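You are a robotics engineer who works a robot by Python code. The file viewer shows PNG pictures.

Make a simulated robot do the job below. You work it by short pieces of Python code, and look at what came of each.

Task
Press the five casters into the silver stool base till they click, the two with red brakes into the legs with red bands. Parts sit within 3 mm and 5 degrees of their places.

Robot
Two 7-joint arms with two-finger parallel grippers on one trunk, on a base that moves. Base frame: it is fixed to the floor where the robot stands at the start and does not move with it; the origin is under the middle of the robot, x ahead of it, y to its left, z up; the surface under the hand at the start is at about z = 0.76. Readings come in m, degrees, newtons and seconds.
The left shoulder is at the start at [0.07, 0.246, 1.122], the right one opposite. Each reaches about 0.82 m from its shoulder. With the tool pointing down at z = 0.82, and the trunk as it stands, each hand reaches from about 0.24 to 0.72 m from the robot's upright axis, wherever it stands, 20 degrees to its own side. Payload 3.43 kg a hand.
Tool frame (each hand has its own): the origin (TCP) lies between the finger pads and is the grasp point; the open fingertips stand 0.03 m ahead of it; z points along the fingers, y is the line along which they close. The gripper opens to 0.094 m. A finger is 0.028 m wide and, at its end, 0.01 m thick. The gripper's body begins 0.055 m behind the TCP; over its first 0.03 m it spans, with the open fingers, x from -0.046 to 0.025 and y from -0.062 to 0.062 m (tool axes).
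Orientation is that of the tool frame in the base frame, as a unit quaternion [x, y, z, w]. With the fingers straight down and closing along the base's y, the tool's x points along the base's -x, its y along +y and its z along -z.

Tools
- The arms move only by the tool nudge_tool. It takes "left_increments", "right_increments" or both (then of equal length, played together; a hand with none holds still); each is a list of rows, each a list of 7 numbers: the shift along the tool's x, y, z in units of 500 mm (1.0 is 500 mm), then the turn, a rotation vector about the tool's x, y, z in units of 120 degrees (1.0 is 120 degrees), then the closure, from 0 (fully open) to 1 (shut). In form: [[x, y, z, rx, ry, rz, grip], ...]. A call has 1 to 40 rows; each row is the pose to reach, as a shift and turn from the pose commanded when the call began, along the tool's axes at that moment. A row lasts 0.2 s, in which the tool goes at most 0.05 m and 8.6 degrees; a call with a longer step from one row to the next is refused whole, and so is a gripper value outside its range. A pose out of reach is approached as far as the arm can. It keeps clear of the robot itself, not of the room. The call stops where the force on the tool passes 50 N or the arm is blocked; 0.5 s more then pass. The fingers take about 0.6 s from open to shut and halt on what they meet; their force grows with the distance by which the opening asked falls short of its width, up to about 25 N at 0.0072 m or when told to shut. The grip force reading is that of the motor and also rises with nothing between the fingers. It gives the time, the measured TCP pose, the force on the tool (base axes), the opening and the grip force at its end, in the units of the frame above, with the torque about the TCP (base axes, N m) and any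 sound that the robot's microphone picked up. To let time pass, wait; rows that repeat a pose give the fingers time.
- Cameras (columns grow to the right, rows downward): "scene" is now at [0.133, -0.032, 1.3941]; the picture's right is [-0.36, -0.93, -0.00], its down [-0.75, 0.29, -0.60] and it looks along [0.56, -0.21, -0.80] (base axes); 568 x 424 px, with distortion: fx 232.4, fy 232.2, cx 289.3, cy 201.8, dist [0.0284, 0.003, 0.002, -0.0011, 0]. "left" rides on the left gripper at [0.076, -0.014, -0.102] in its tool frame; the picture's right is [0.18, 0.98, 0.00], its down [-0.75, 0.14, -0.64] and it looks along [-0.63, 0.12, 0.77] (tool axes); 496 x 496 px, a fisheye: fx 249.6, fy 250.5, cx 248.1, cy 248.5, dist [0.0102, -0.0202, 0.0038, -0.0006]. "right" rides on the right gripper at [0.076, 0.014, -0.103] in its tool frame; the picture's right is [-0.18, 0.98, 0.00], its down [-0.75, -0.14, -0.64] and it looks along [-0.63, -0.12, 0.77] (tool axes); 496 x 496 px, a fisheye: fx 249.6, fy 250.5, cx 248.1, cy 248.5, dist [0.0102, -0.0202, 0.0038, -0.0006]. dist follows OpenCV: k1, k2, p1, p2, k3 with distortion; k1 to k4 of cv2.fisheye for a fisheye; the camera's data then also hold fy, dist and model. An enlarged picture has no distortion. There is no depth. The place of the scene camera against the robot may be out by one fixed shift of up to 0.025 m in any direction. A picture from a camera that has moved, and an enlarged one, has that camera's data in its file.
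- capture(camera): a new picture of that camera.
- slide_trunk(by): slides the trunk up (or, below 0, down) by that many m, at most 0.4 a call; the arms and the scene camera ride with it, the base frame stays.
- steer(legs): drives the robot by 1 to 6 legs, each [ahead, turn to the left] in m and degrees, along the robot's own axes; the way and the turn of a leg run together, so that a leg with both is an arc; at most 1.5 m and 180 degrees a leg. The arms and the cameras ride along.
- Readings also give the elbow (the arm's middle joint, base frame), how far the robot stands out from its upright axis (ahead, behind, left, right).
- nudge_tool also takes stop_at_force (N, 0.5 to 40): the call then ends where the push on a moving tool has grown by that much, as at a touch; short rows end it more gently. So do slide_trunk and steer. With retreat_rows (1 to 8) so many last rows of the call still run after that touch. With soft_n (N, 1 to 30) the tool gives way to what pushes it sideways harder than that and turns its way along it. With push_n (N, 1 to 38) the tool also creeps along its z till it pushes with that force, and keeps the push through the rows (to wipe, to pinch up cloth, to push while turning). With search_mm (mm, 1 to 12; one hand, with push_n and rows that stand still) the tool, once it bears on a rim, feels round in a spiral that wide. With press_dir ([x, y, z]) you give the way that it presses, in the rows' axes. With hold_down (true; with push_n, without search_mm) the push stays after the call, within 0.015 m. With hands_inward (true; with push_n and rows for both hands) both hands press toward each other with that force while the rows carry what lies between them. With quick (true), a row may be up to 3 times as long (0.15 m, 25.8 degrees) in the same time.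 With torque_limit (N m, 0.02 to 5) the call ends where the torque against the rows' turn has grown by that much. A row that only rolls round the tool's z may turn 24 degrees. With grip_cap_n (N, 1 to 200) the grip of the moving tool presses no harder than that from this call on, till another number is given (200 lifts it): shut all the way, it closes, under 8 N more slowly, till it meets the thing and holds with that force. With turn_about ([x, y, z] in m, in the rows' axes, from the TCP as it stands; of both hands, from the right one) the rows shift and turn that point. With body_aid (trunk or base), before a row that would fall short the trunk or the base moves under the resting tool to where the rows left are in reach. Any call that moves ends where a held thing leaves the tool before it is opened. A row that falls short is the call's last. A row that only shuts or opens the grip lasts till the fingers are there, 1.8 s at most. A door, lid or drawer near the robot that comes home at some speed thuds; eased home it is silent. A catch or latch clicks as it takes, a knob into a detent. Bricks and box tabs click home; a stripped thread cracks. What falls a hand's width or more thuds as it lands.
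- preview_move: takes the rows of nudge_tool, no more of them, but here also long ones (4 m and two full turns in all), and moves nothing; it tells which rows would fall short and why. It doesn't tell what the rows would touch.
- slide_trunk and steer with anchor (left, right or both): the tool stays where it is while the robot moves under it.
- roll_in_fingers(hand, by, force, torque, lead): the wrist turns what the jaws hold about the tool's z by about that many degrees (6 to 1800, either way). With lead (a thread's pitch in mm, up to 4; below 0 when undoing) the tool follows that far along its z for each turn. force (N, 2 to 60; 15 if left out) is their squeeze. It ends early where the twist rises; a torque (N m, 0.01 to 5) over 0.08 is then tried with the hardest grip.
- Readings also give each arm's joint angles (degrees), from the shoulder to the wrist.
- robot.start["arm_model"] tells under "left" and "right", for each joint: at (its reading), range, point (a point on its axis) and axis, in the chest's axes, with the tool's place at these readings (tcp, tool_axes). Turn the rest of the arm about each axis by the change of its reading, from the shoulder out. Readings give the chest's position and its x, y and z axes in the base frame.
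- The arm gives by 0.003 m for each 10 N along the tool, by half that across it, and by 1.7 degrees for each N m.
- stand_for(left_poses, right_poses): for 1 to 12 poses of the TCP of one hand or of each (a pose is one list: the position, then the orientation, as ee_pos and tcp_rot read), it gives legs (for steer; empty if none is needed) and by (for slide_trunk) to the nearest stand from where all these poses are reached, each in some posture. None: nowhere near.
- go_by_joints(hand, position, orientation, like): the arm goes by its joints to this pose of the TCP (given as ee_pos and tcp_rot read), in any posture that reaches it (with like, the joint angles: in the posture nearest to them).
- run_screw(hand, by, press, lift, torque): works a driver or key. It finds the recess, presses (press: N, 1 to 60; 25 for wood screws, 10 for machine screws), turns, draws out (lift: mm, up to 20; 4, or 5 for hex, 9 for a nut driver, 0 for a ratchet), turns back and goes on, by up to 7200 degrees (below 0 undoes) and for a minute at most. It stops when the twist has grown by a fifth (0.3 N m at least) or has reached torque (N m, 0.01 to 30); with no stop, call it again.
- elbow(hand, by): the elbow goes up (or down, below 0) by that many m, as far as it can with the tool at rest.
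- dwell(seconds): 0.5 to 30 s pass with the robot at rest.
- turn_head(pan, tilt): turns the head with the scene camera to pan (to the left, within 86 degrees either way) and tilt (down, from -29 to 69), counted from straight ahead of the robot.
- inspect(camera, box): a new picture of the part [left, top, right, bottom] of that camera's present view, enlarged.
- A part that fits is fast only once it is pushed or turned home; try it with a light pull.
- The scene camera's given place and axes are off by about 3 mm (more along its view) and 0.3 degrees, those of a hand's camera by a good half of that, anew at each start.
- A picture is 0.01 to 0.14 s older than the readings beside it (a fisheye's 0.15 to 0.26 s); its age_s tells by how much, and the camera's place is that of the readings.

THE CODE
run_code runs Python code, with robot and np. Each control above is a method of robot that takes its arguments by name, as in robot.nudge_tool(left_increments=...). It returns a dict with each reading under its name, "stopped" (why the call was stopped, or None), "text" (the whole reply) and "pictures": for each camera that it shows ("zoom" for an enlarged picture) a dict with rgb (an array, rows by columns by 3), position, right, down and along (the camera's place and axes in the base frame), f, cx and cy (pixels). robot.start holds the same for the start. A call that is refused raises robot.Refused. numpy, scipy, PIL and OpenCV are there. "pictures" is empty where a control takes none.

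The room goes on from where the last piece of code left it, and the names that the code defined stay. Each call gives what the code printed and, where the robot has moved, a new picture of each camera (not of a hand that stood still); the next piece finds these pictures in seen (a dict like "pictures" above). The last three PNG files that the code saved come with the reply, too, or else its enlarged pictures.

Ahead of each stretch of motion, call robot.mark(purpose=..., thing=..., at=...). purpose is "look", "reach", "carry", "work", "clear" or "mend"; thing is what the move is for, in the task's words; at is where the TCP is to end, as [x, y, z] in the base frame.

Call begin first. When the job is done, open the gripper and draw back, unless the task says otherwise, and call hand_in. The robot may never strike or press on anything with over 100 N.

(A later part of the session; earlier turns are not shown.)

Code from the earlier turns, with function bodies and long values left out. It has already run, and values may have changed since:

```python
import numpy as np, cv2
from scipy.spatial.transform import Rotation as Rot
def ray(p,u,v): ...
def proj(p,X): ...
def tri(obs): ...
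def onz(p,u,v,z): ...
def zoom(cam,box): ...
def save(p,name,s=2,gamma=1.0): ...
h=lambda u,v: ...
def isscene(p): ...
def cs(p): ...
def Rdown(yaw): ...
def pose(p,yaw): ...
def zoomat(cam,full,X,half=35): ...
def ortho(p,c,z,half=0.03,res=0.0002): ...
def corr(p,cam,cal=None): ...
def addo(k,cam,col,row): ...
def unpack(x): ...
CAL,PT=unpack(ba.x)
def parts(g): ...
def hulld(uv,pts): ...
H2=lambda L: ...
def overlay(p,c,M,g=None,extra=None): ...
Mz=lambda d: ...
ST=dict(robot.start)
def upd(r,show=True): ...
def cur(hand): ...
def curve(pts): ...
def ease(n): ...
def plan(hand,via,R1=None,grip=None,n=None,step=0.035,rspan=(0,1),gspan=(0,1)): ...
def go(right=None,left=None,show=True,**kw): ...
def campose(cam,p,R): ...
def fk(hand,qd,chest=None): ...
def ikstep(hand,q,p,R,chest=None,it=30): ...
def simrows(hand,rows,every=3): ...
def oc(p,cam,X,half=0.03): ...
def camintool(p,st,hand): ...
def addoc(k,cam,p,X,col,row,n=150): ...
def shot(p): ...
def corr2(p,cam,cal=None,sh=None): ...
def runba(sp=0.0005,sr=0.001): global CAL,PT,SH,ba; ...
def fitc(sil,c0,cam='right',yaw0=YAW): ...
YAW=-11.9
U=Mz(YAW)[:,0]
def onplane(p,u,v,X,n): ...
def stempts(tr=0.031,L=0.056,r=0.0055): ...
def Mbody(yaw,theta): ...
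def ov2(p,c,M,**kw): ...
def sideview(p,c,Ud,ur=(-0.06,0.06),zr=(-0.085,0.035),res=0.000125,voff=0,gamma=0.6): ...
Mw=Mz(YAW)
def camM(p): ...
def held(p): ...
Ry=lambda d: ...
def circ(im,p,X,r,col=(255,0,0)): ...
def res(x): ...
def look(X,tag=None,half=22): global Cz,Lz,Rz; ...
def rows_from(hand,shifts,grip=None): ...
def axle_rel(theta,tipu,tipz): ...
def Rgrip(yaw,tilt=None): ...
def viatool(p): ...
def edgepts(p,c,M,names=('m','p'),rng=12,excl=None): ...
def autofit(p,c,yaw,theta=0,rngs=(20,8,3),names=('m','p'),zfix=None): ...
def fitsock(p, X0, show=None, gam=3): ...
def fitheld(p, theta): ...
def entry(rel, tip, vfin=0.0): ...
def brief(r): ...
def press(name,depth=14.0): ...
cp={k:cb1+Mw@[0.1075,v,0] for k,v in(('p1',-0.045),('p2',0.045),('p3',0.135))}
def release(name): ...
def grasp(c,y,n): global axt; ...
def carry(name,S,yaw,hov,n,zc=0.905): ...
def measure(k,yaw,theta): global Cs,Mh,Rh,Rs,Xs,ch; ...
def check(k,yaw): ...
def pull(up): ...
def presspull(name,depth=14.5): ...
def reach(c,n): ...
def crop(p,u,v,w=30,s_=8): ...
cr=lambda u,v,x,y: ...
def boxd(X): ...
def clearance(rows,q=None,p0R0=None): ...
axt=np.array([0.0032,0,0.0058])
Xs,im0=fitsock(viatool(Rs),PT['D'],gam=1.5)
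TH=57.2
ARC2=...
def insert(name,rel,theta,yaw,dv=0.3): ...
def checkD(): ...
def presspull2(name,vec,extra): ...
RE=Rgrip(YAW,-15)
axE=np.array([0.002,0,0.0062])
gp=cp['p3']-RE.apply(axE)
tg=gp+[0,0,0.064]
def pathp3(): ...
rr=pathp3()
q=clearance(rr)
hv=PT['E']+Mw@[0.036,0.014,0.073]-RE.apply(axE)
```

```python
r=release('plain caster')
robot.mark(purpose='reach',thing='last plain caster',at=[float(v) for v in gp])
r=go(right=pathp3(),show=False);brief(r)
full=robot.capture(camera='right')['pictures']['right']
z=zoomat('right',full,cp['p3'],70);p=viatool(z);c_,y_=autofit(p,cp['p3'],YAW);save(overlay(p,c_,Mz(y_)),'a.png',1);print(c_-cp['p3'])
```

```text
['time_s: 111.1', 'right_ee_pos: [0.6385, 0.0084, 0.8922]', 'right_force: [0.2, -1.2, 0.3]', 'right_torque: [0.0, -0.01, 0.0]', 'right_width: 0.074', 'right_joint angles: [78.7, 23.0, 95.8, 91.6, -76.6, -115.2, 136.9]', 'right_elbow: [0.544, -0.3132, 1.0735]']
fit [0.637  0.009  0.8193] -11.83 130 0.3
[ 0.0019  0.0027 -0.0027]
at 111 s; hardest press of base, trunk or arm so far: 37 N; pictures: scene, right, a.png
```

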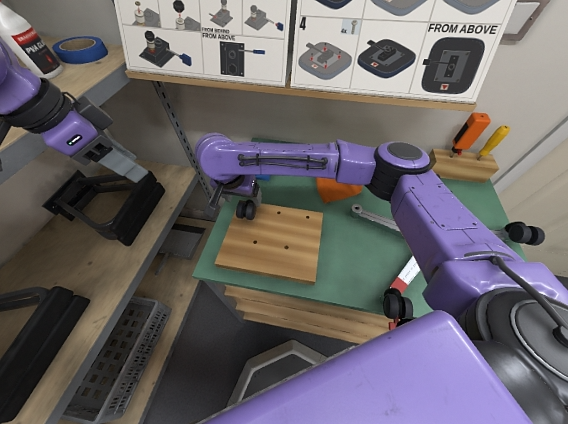

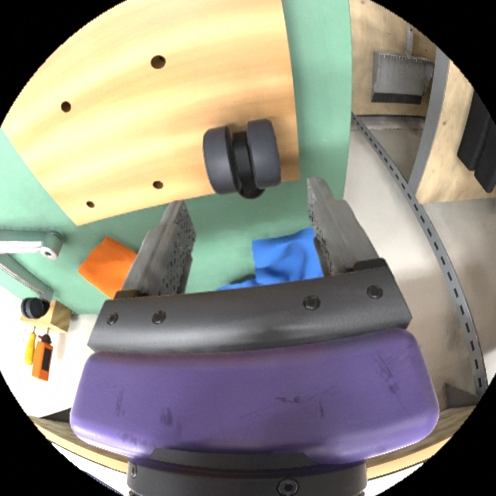

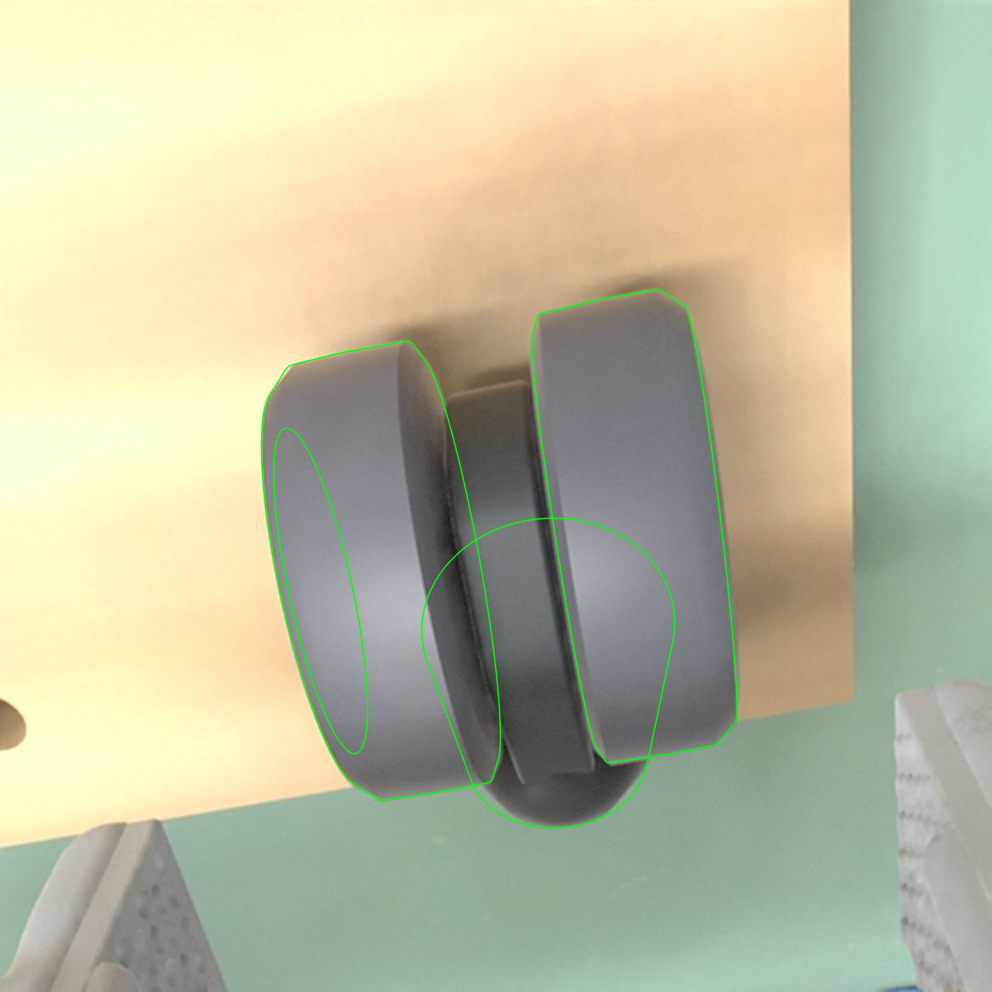

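```python
c_[2]=0.8205;c_-=0.0006*U
gp=c_-RE.apply(axE)
rr=plan('right',[gp+[0,0,0.025],gp],RE,n=5);rr+=[rr[-1][:6]+[1.0]]
r=go(right=rr,show=False);brief(r)
assert 0.049<ST['right_width']<0.054 and r['stopped'] is None
axt=axE.copy();c,M=fitheld(viatool(zoom('right',[150,105,340,295])),15);p0,R0=cur('right');axt=R0.inv().apply(c-p0)+[0,0,0.001]
tg=PT['E']+[-0.001,0,0]+Mw@[0.036,0.014,0.073]-RE.apply(axt)
b=tg+Mw@[-0.02,0.05,0.018]
rr=plan('right',[p0+[0,0,0.02],p0+[0,0,0.042],p0+Mw@[0.003,-0.008,0.066],b,tg],RE,n=17);clearance(rr[-2:])
robot.mark(purpose='carry',thing='last plain caster',at=[float(v) for v in PT['E']+Mw@[-0.032,0,0.036]-RE.apply(axt)])
r=go(right=rr+[rr[-1]]*2,show=False);brief(r)
assert r['stopped'] is None
Rh=zoom('right',[150,105,340,295]);Rs=zoom('right',[170,70,285,185])
ch,Mh=fitheld(viatool(Rh),72);Mh=Mh@Ry(15)
Xs,im0=fitsock(viatool(Rs),PT['E']);rel=Mw.T@(ch-Xs)*1000;print(rel)
im=ov2(viatool(Rs),ch,Mh@Ry(TH),tr=0.0315,L=0.053,r=0.0053);circ(im,viatool(Rs),Xs,0.00725);circ(im,viatool(Rs),Xs,0.0156);save(im,'a.png',1,gamma=2.5)
lf=robot.capture(camera='left')['pictures']['left'];Lz=zoomat('left',lf,PT['E']+[0.02,0,0.02],28);pp=corr(Lz,'left');Xl,_=fitsock(pp,PT['E'],gam=1)
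im=ov2(pp,ch-Xs+Xl,Mh@Ry(TH),tr=0.0315,L=0.053,r=0.0053);circ(im,pp,Xl,0.00725);circ(im,pp,Xl,0.0156);save(im,'c.png',1,gamma=1.2)
```

```text
['time_s: 113.3', 'right_ee_pos: [0.6342, 0.0074, 0.8267]', 'right_force: [-0.9, 0.1, -0.9]', 'right_torque: [0.02, 0.0, -0.01]', 'right_width: 0.0519', 'right_joint angles: [71.2, 22.0, 94.6, 88.9, -87.6, -108.5, 133.4]', 'right_elbow: [0.5358, -0.3146, 1.0365]']
axle in tool [0.0012 0.0048] 104 0.5
0 [ 0.744 -0.172  0.875] [ 70.  80. 100. 114. -84. -92.  96.] wrist 0.081 fore 0.110 body 0.100 camz 0.961 elbz 1.102
1 [ 0.746 -0.176  0.873] [ 70.  80. 100. 114. -84. -92.  95.] wrist 0.079 fore 0.109 body 0.100 camz 0.960 elbz 1.103
['time_s: 117.2', 'right_ee_pos: [0.6947, -0.3232, 0.8757]', 'right_force: [-0.1, 0.0, -0.5]', 'right_mean force: [0.32, 0.08, -0.51]', 'right_torque: [0.0, 0.0, 0.0]', 'right_width: 0.0518', 'right_joint angles: [68.2, 79.6, 102.7, 113.4, -83.5, -92.5, 95.2]', 'right_elbow: [0.4226, -0.5641, 1.0986]']
axle in tool [0.0017 0.0064] 108 0.61
socket [ 0.6563 -0.3299  0.7945] z by size 0.795 137 0.21
[36.2921 14.5014 74.643 ]
socket [ 0.6554 -0.3314  0.7945] z by size 0.7935 74 0.77
at 117 s; hardest press of base, trunk or arm so far: 37 N; pictures: scene, right, a.png, c.png
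```

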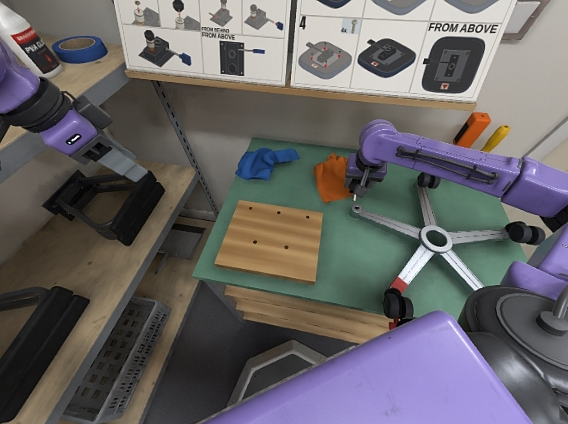

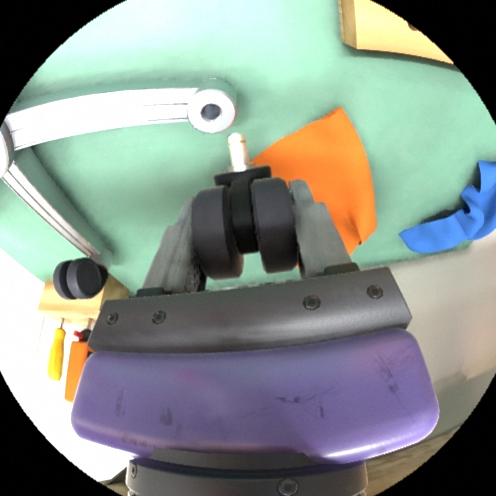

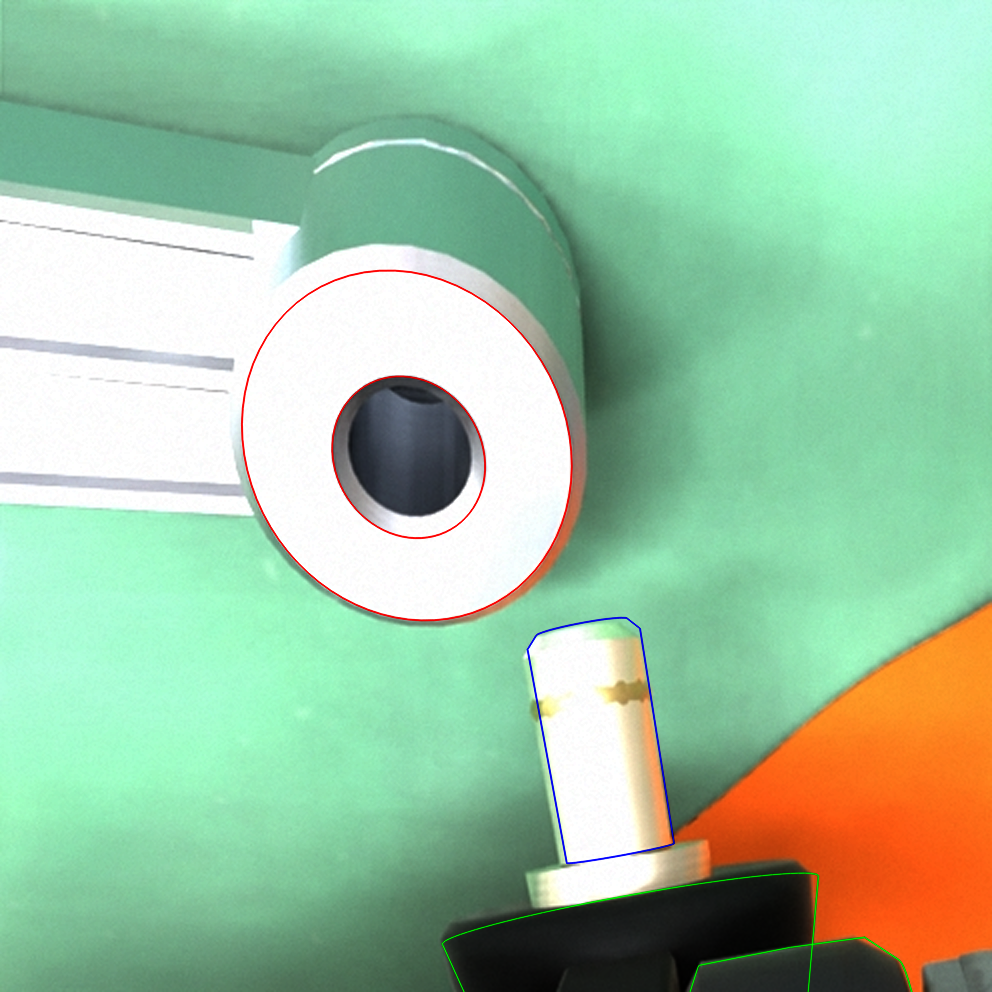

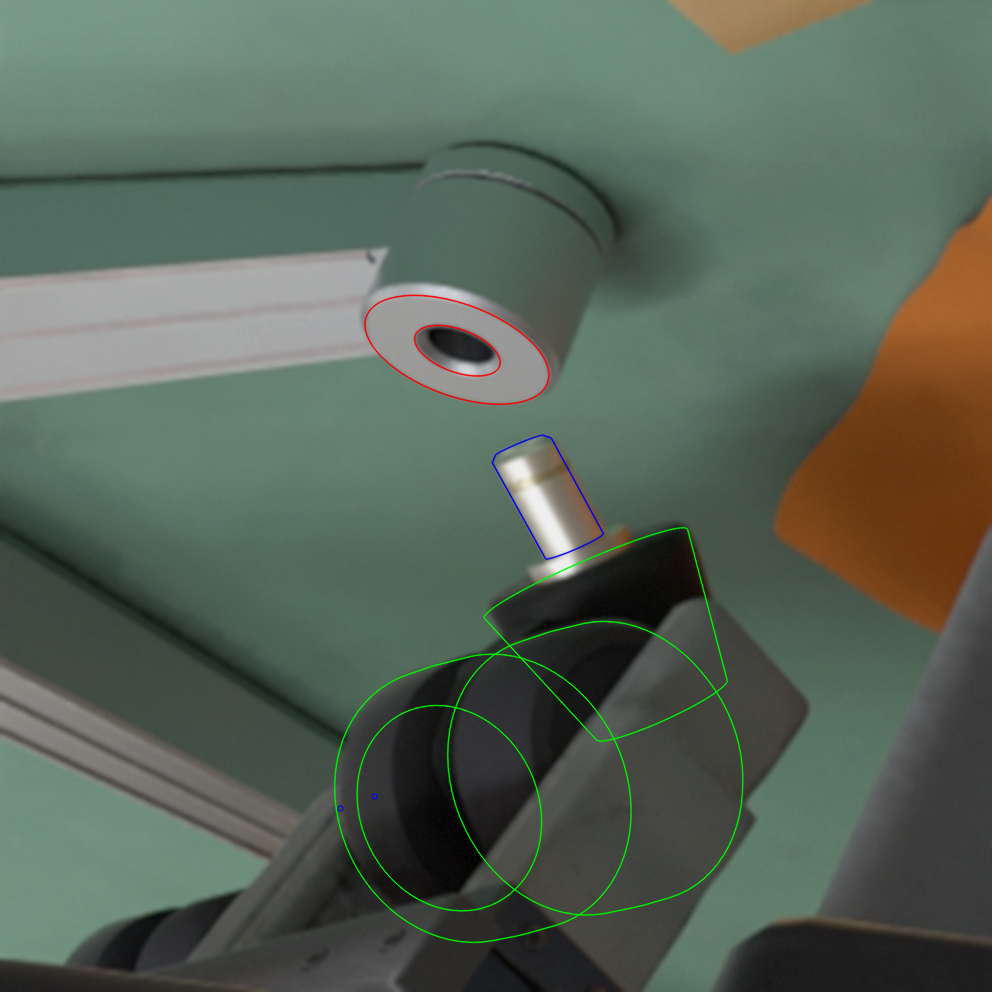

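```python
p0,R0=cur('right');axt=R0.inv().apply(ch-p0)
r=insert('last plain caster',rel+[0.1,0,-0.2],57.2,YAW,dv=0.4)
def checkE():
    z=zoom('right',[170,130,320,280]);p=viatool(z);p0,R0=cur('right');c=p0+R0.apply(axt);M=R0.as_matrix()@Rot.from_quat([0,1,0,0]).as_matrix()@Ry(15)
    print(Mw.T@(c-Xs));im=ov2(p,c,M,tr=0.0315,L=0.053);save(im,'a.png',1)
    lf=robot.capture(camera='left')['pictures']['left'];Lz=zoomat('left',lf,PT['E']+[-0.02,0,0.02],28)
    save(sideview(corr(Lz,'left'),PT['E'],U,ur=(-0.08,0.04),zr=(-0.05,0.07)),'c.png',1)
checkE()
```

```text
['time_s: 122.0', 'right_ee_pos: [0.6258, -0.326, 0.8367]', 'right_force: [0.3, 2.6, 0.6]', 'right_torque: [0.17, -0.04, 0.07]', 'right_width: 0.0518', 'right_joint angles: [64.9, 86.9, 96.4, 126.4, -92.4, -85.3, 100.7]', 'right_elbow: [0.3914, -0.5793, 1.1091]']
[-0.0306 -0.0025  0.0356]
at 122 s; hardest press of base, trunk or arm so far: 37 N; pictures: scene, right, a.png, c.png
```

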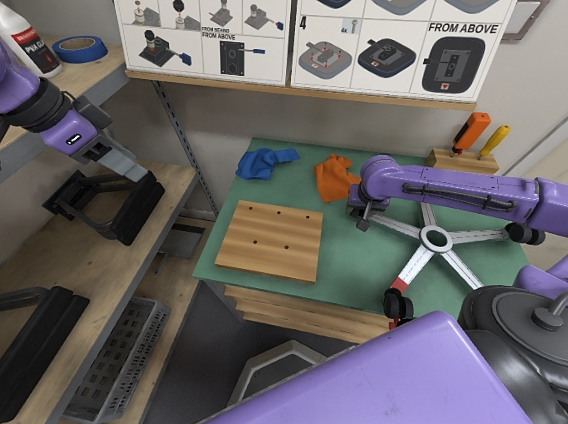

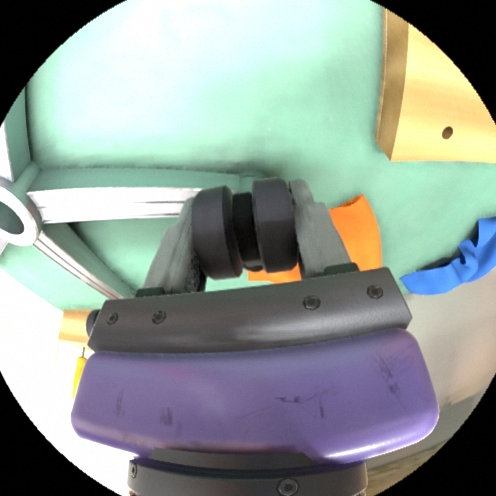

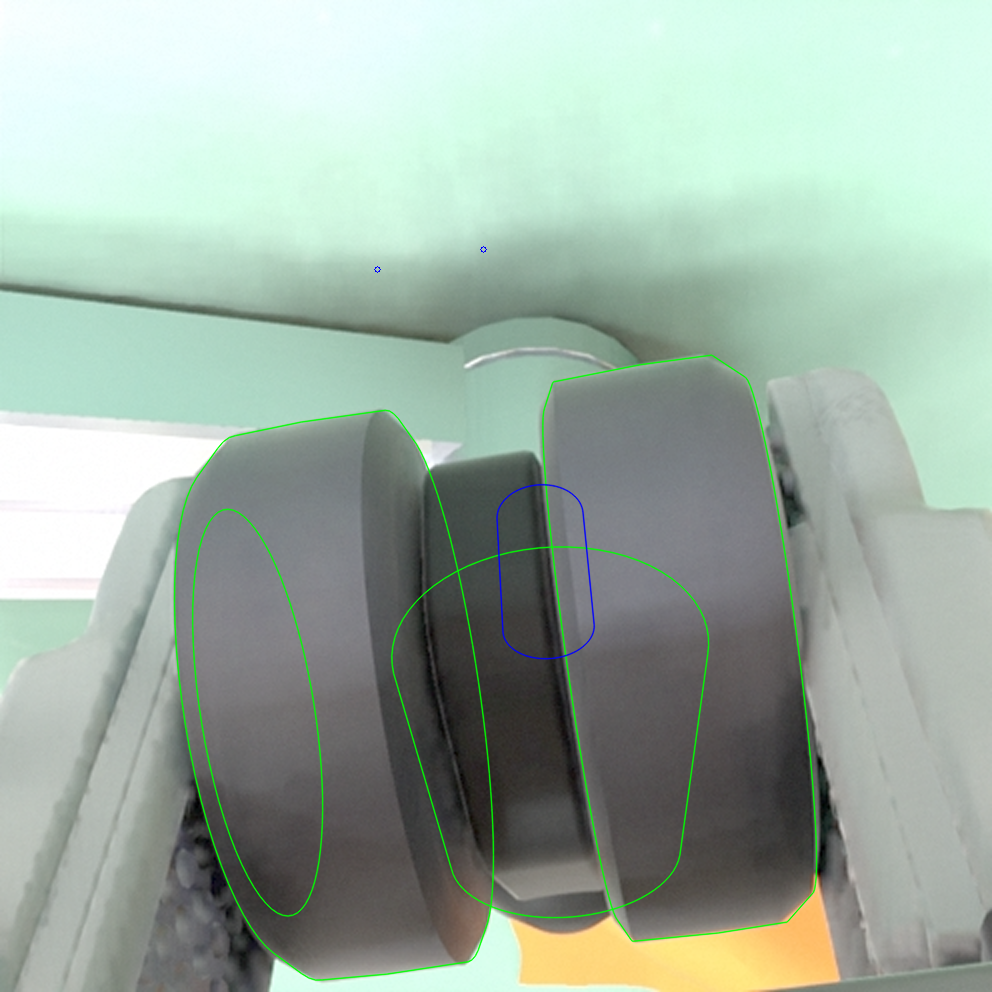

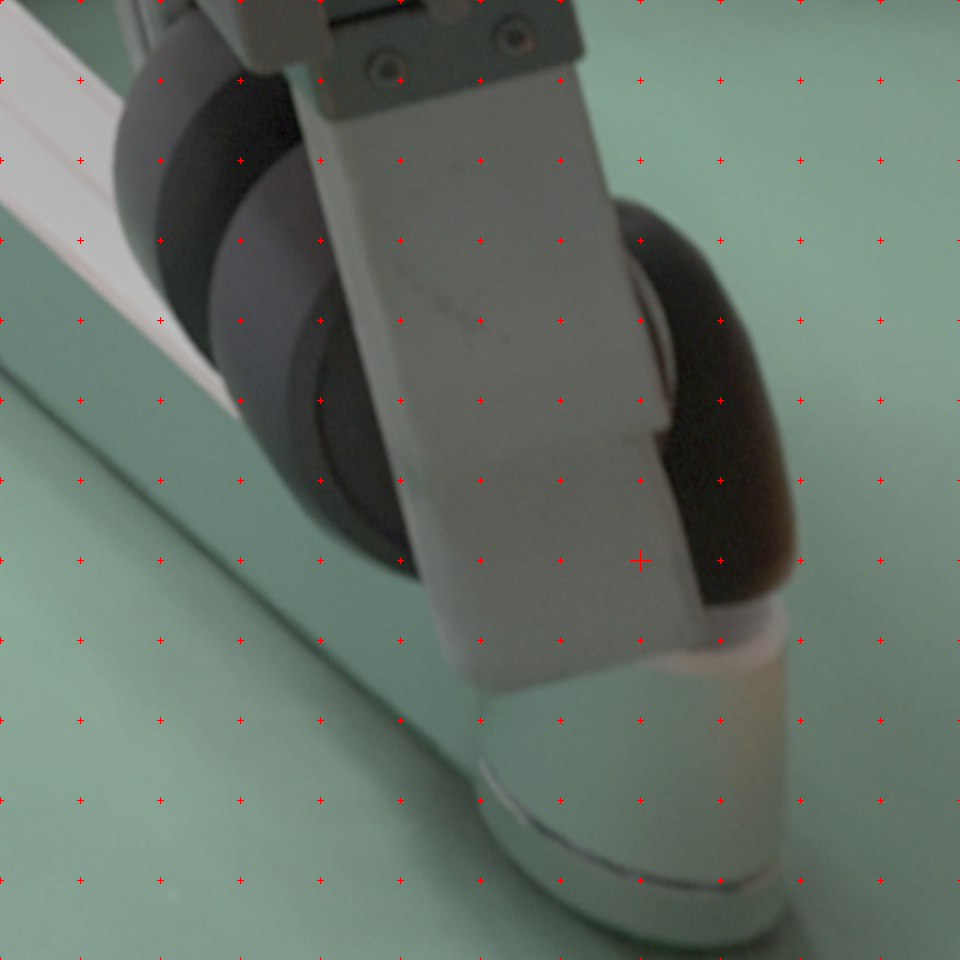

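```python
r=presspull2('last plain caster',Mw@[0.5,0,-13.5],0.3);checkE()
```

```text
['time_s: 123.6', 'right_ee_pos: [0.6253, -0.3248, 0.8343]', 'right_force: [0.1, 0.6, 25.4]', 'right_torque: [0.09, -0.02, 0.03]', 'right_width: 0.0518', 'right_joint angles: [64.7, 86.7, 95.8, 126.1, -94.0, -84.3, 100.8]', 'right_elbow: [0.3958, -0.582, 1.1044]', 'heard: snap']
['time_s: 124.9', 'right_ee_pos: [0.6254, -0.3249, 0.8344]', 'right_force: [2.2, 3.9, -6.6]', 'right_mean force: [1.79, 4.32, -6.11]', 'right_torque: [0.18, -0.07, 0.02]', 'right_width: 0.0518', 'right_joint angles: [65.4, 87.0, 95.7, 126.6, -92.6, -85.0, 100.9]', 'right_elbow: [0.3915, -0.5854, 1.1088]']
[-0.0312 -0.0015  0.0333]
at 125 s; hardest press of base, trunk or arm so far: 37 N; pictures: scene, a.png, c.png
```

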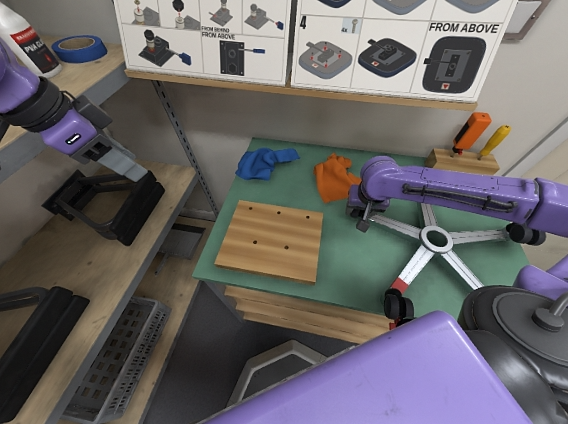

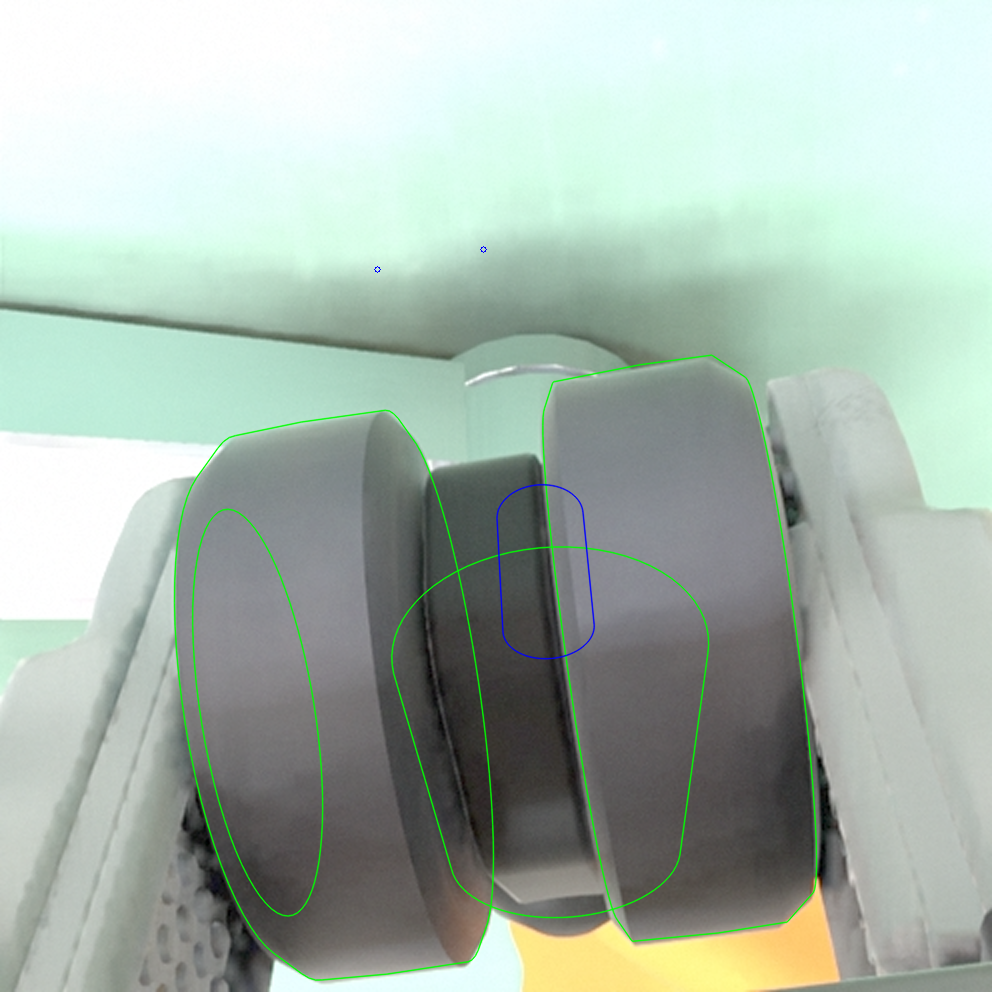

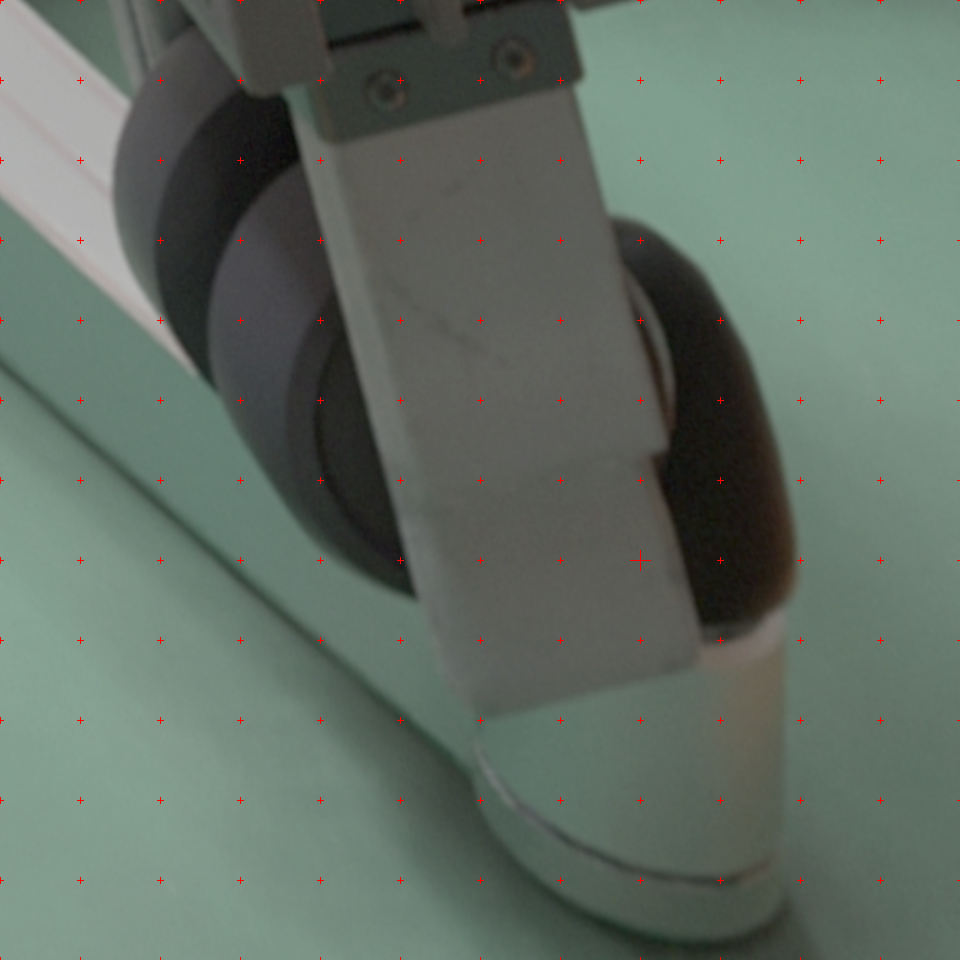

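```python
r=release('last plain caster')
p0,R0=cur('right');tg=p0+Mw@[-0.025,0,0.15]
robot.mark(purpose='clear',thing='last plain caster',at=[float(v) for v in tg])
rr=plan('right',[tg],n=7,grip=0.0,gspan=(0.3,0.9));clearance(rr[-1:]);print(robot.preview_move(right_increments=rr)['text'])
r=go(right=rr,show=False);brief(r)
lf=robot.capture(camera='left')['pictures']['left'];ims=[]
for k in 'ABCDE':
    Lz=zoomat('left',lf,PT[k]+[-0.02,0,0.015],26)
    ims.append(sideview(corr(Lz,'left'),PT[k],U,ur=(-0.085,0.035),zr=(-0.05,0.07),res=0.00025))
ims.append(np.zeros_like(ims[0]));save(np.vstack([np.hstack(ims[:3]),np.hstack(ims[3:])]),'a.png',1)
save(zoom('scene',[320,140,568,345]),'b.png')
```

```text
0 [ 0.654 -0.189  0.984] [  79.   92.  110.  135.  -62. -111.  110.] wrist 0.171 fore 0.199 body 0.140 camz 1.070 elbz 1.130
every row is in reach
['time_s: 127.7', 'right_ee_pos: [0.6018, -0.3191, 0.984]', 'right_force: [0.2, 0.4, -0.2]', 'right_torque: [0.0, -0.02, 0.03]', 'right_width: 0.0937', 'right_joint angles: [82.0, 91.7, 106.6, 134.5, -61.6, -112.1, 110.0]', 'right_elbow: [0.3773, -0.5917, 1.1291]']
at 128 s; hardest press of base, trunk or arm so far: 37 N; pictures: scene, right, a.png, b.png
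```

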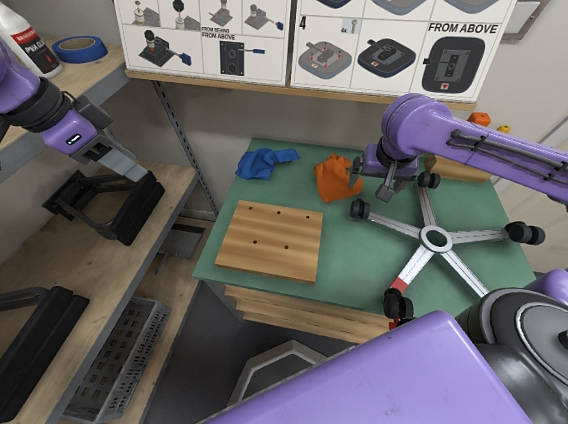

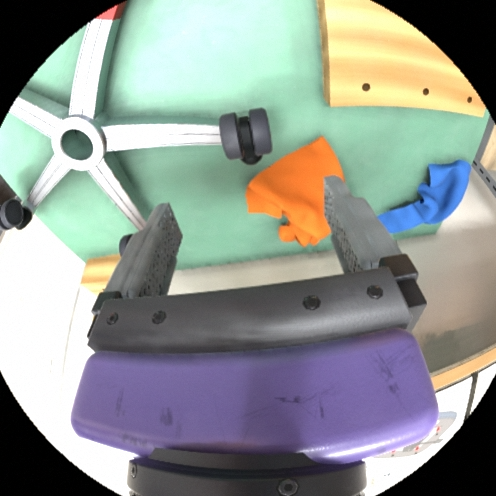

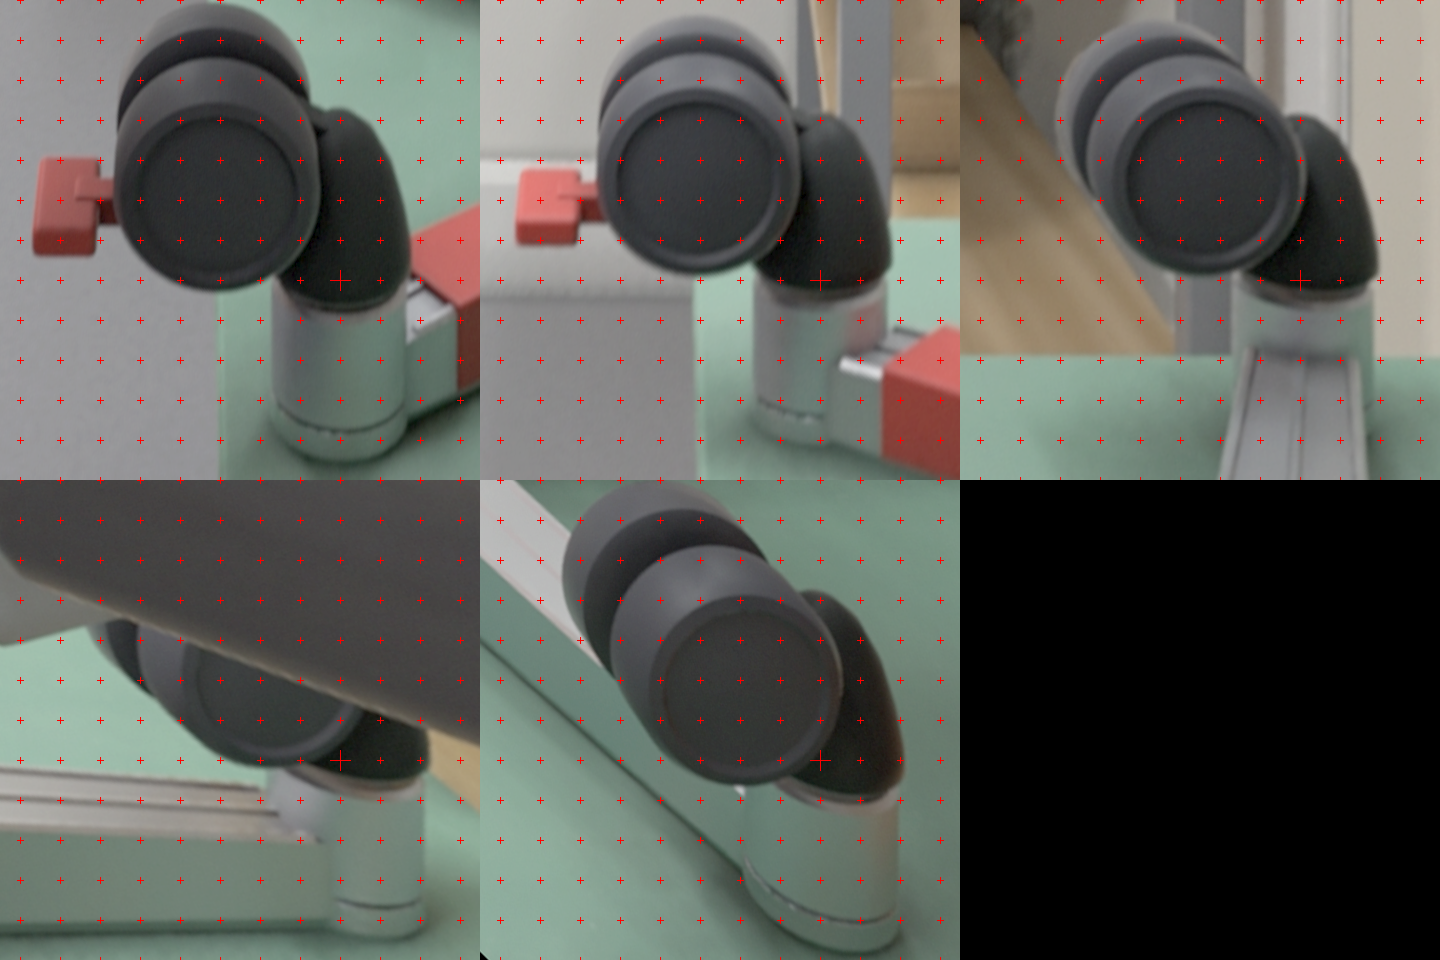

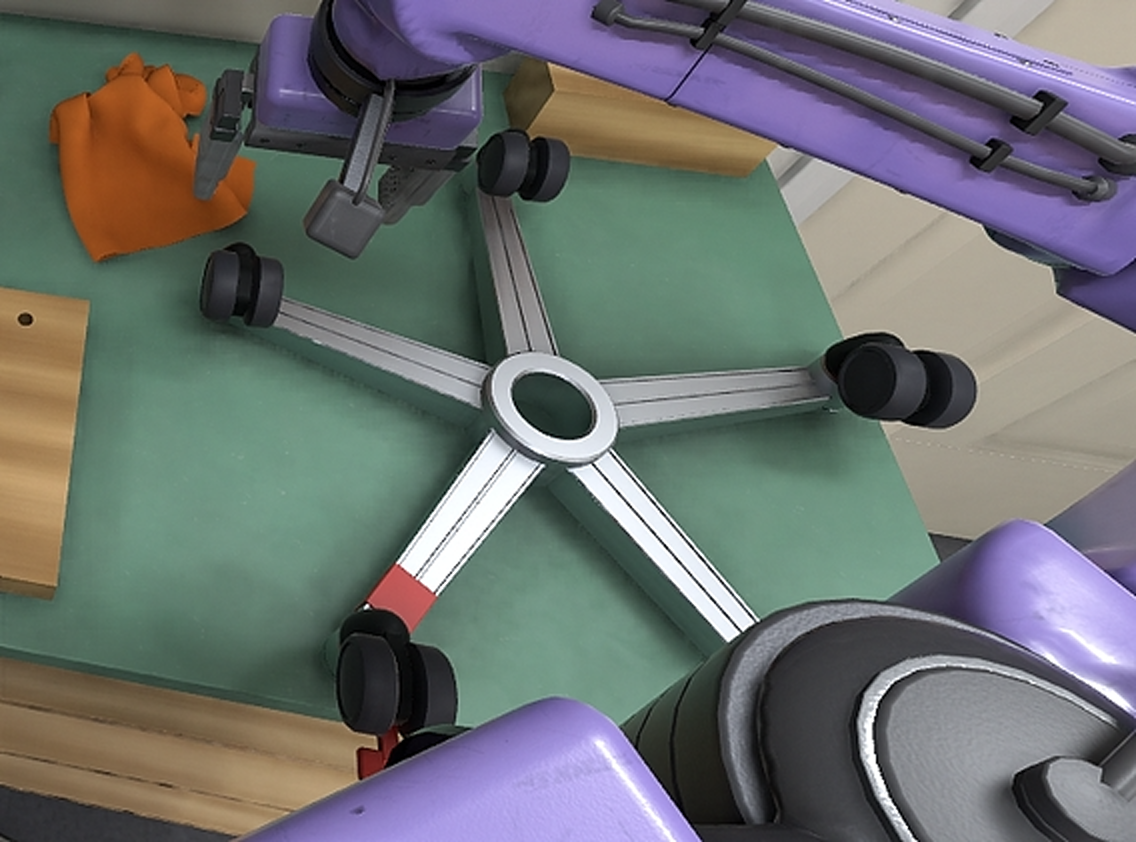

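Request:
hand_in()

```text
Handed in.
```

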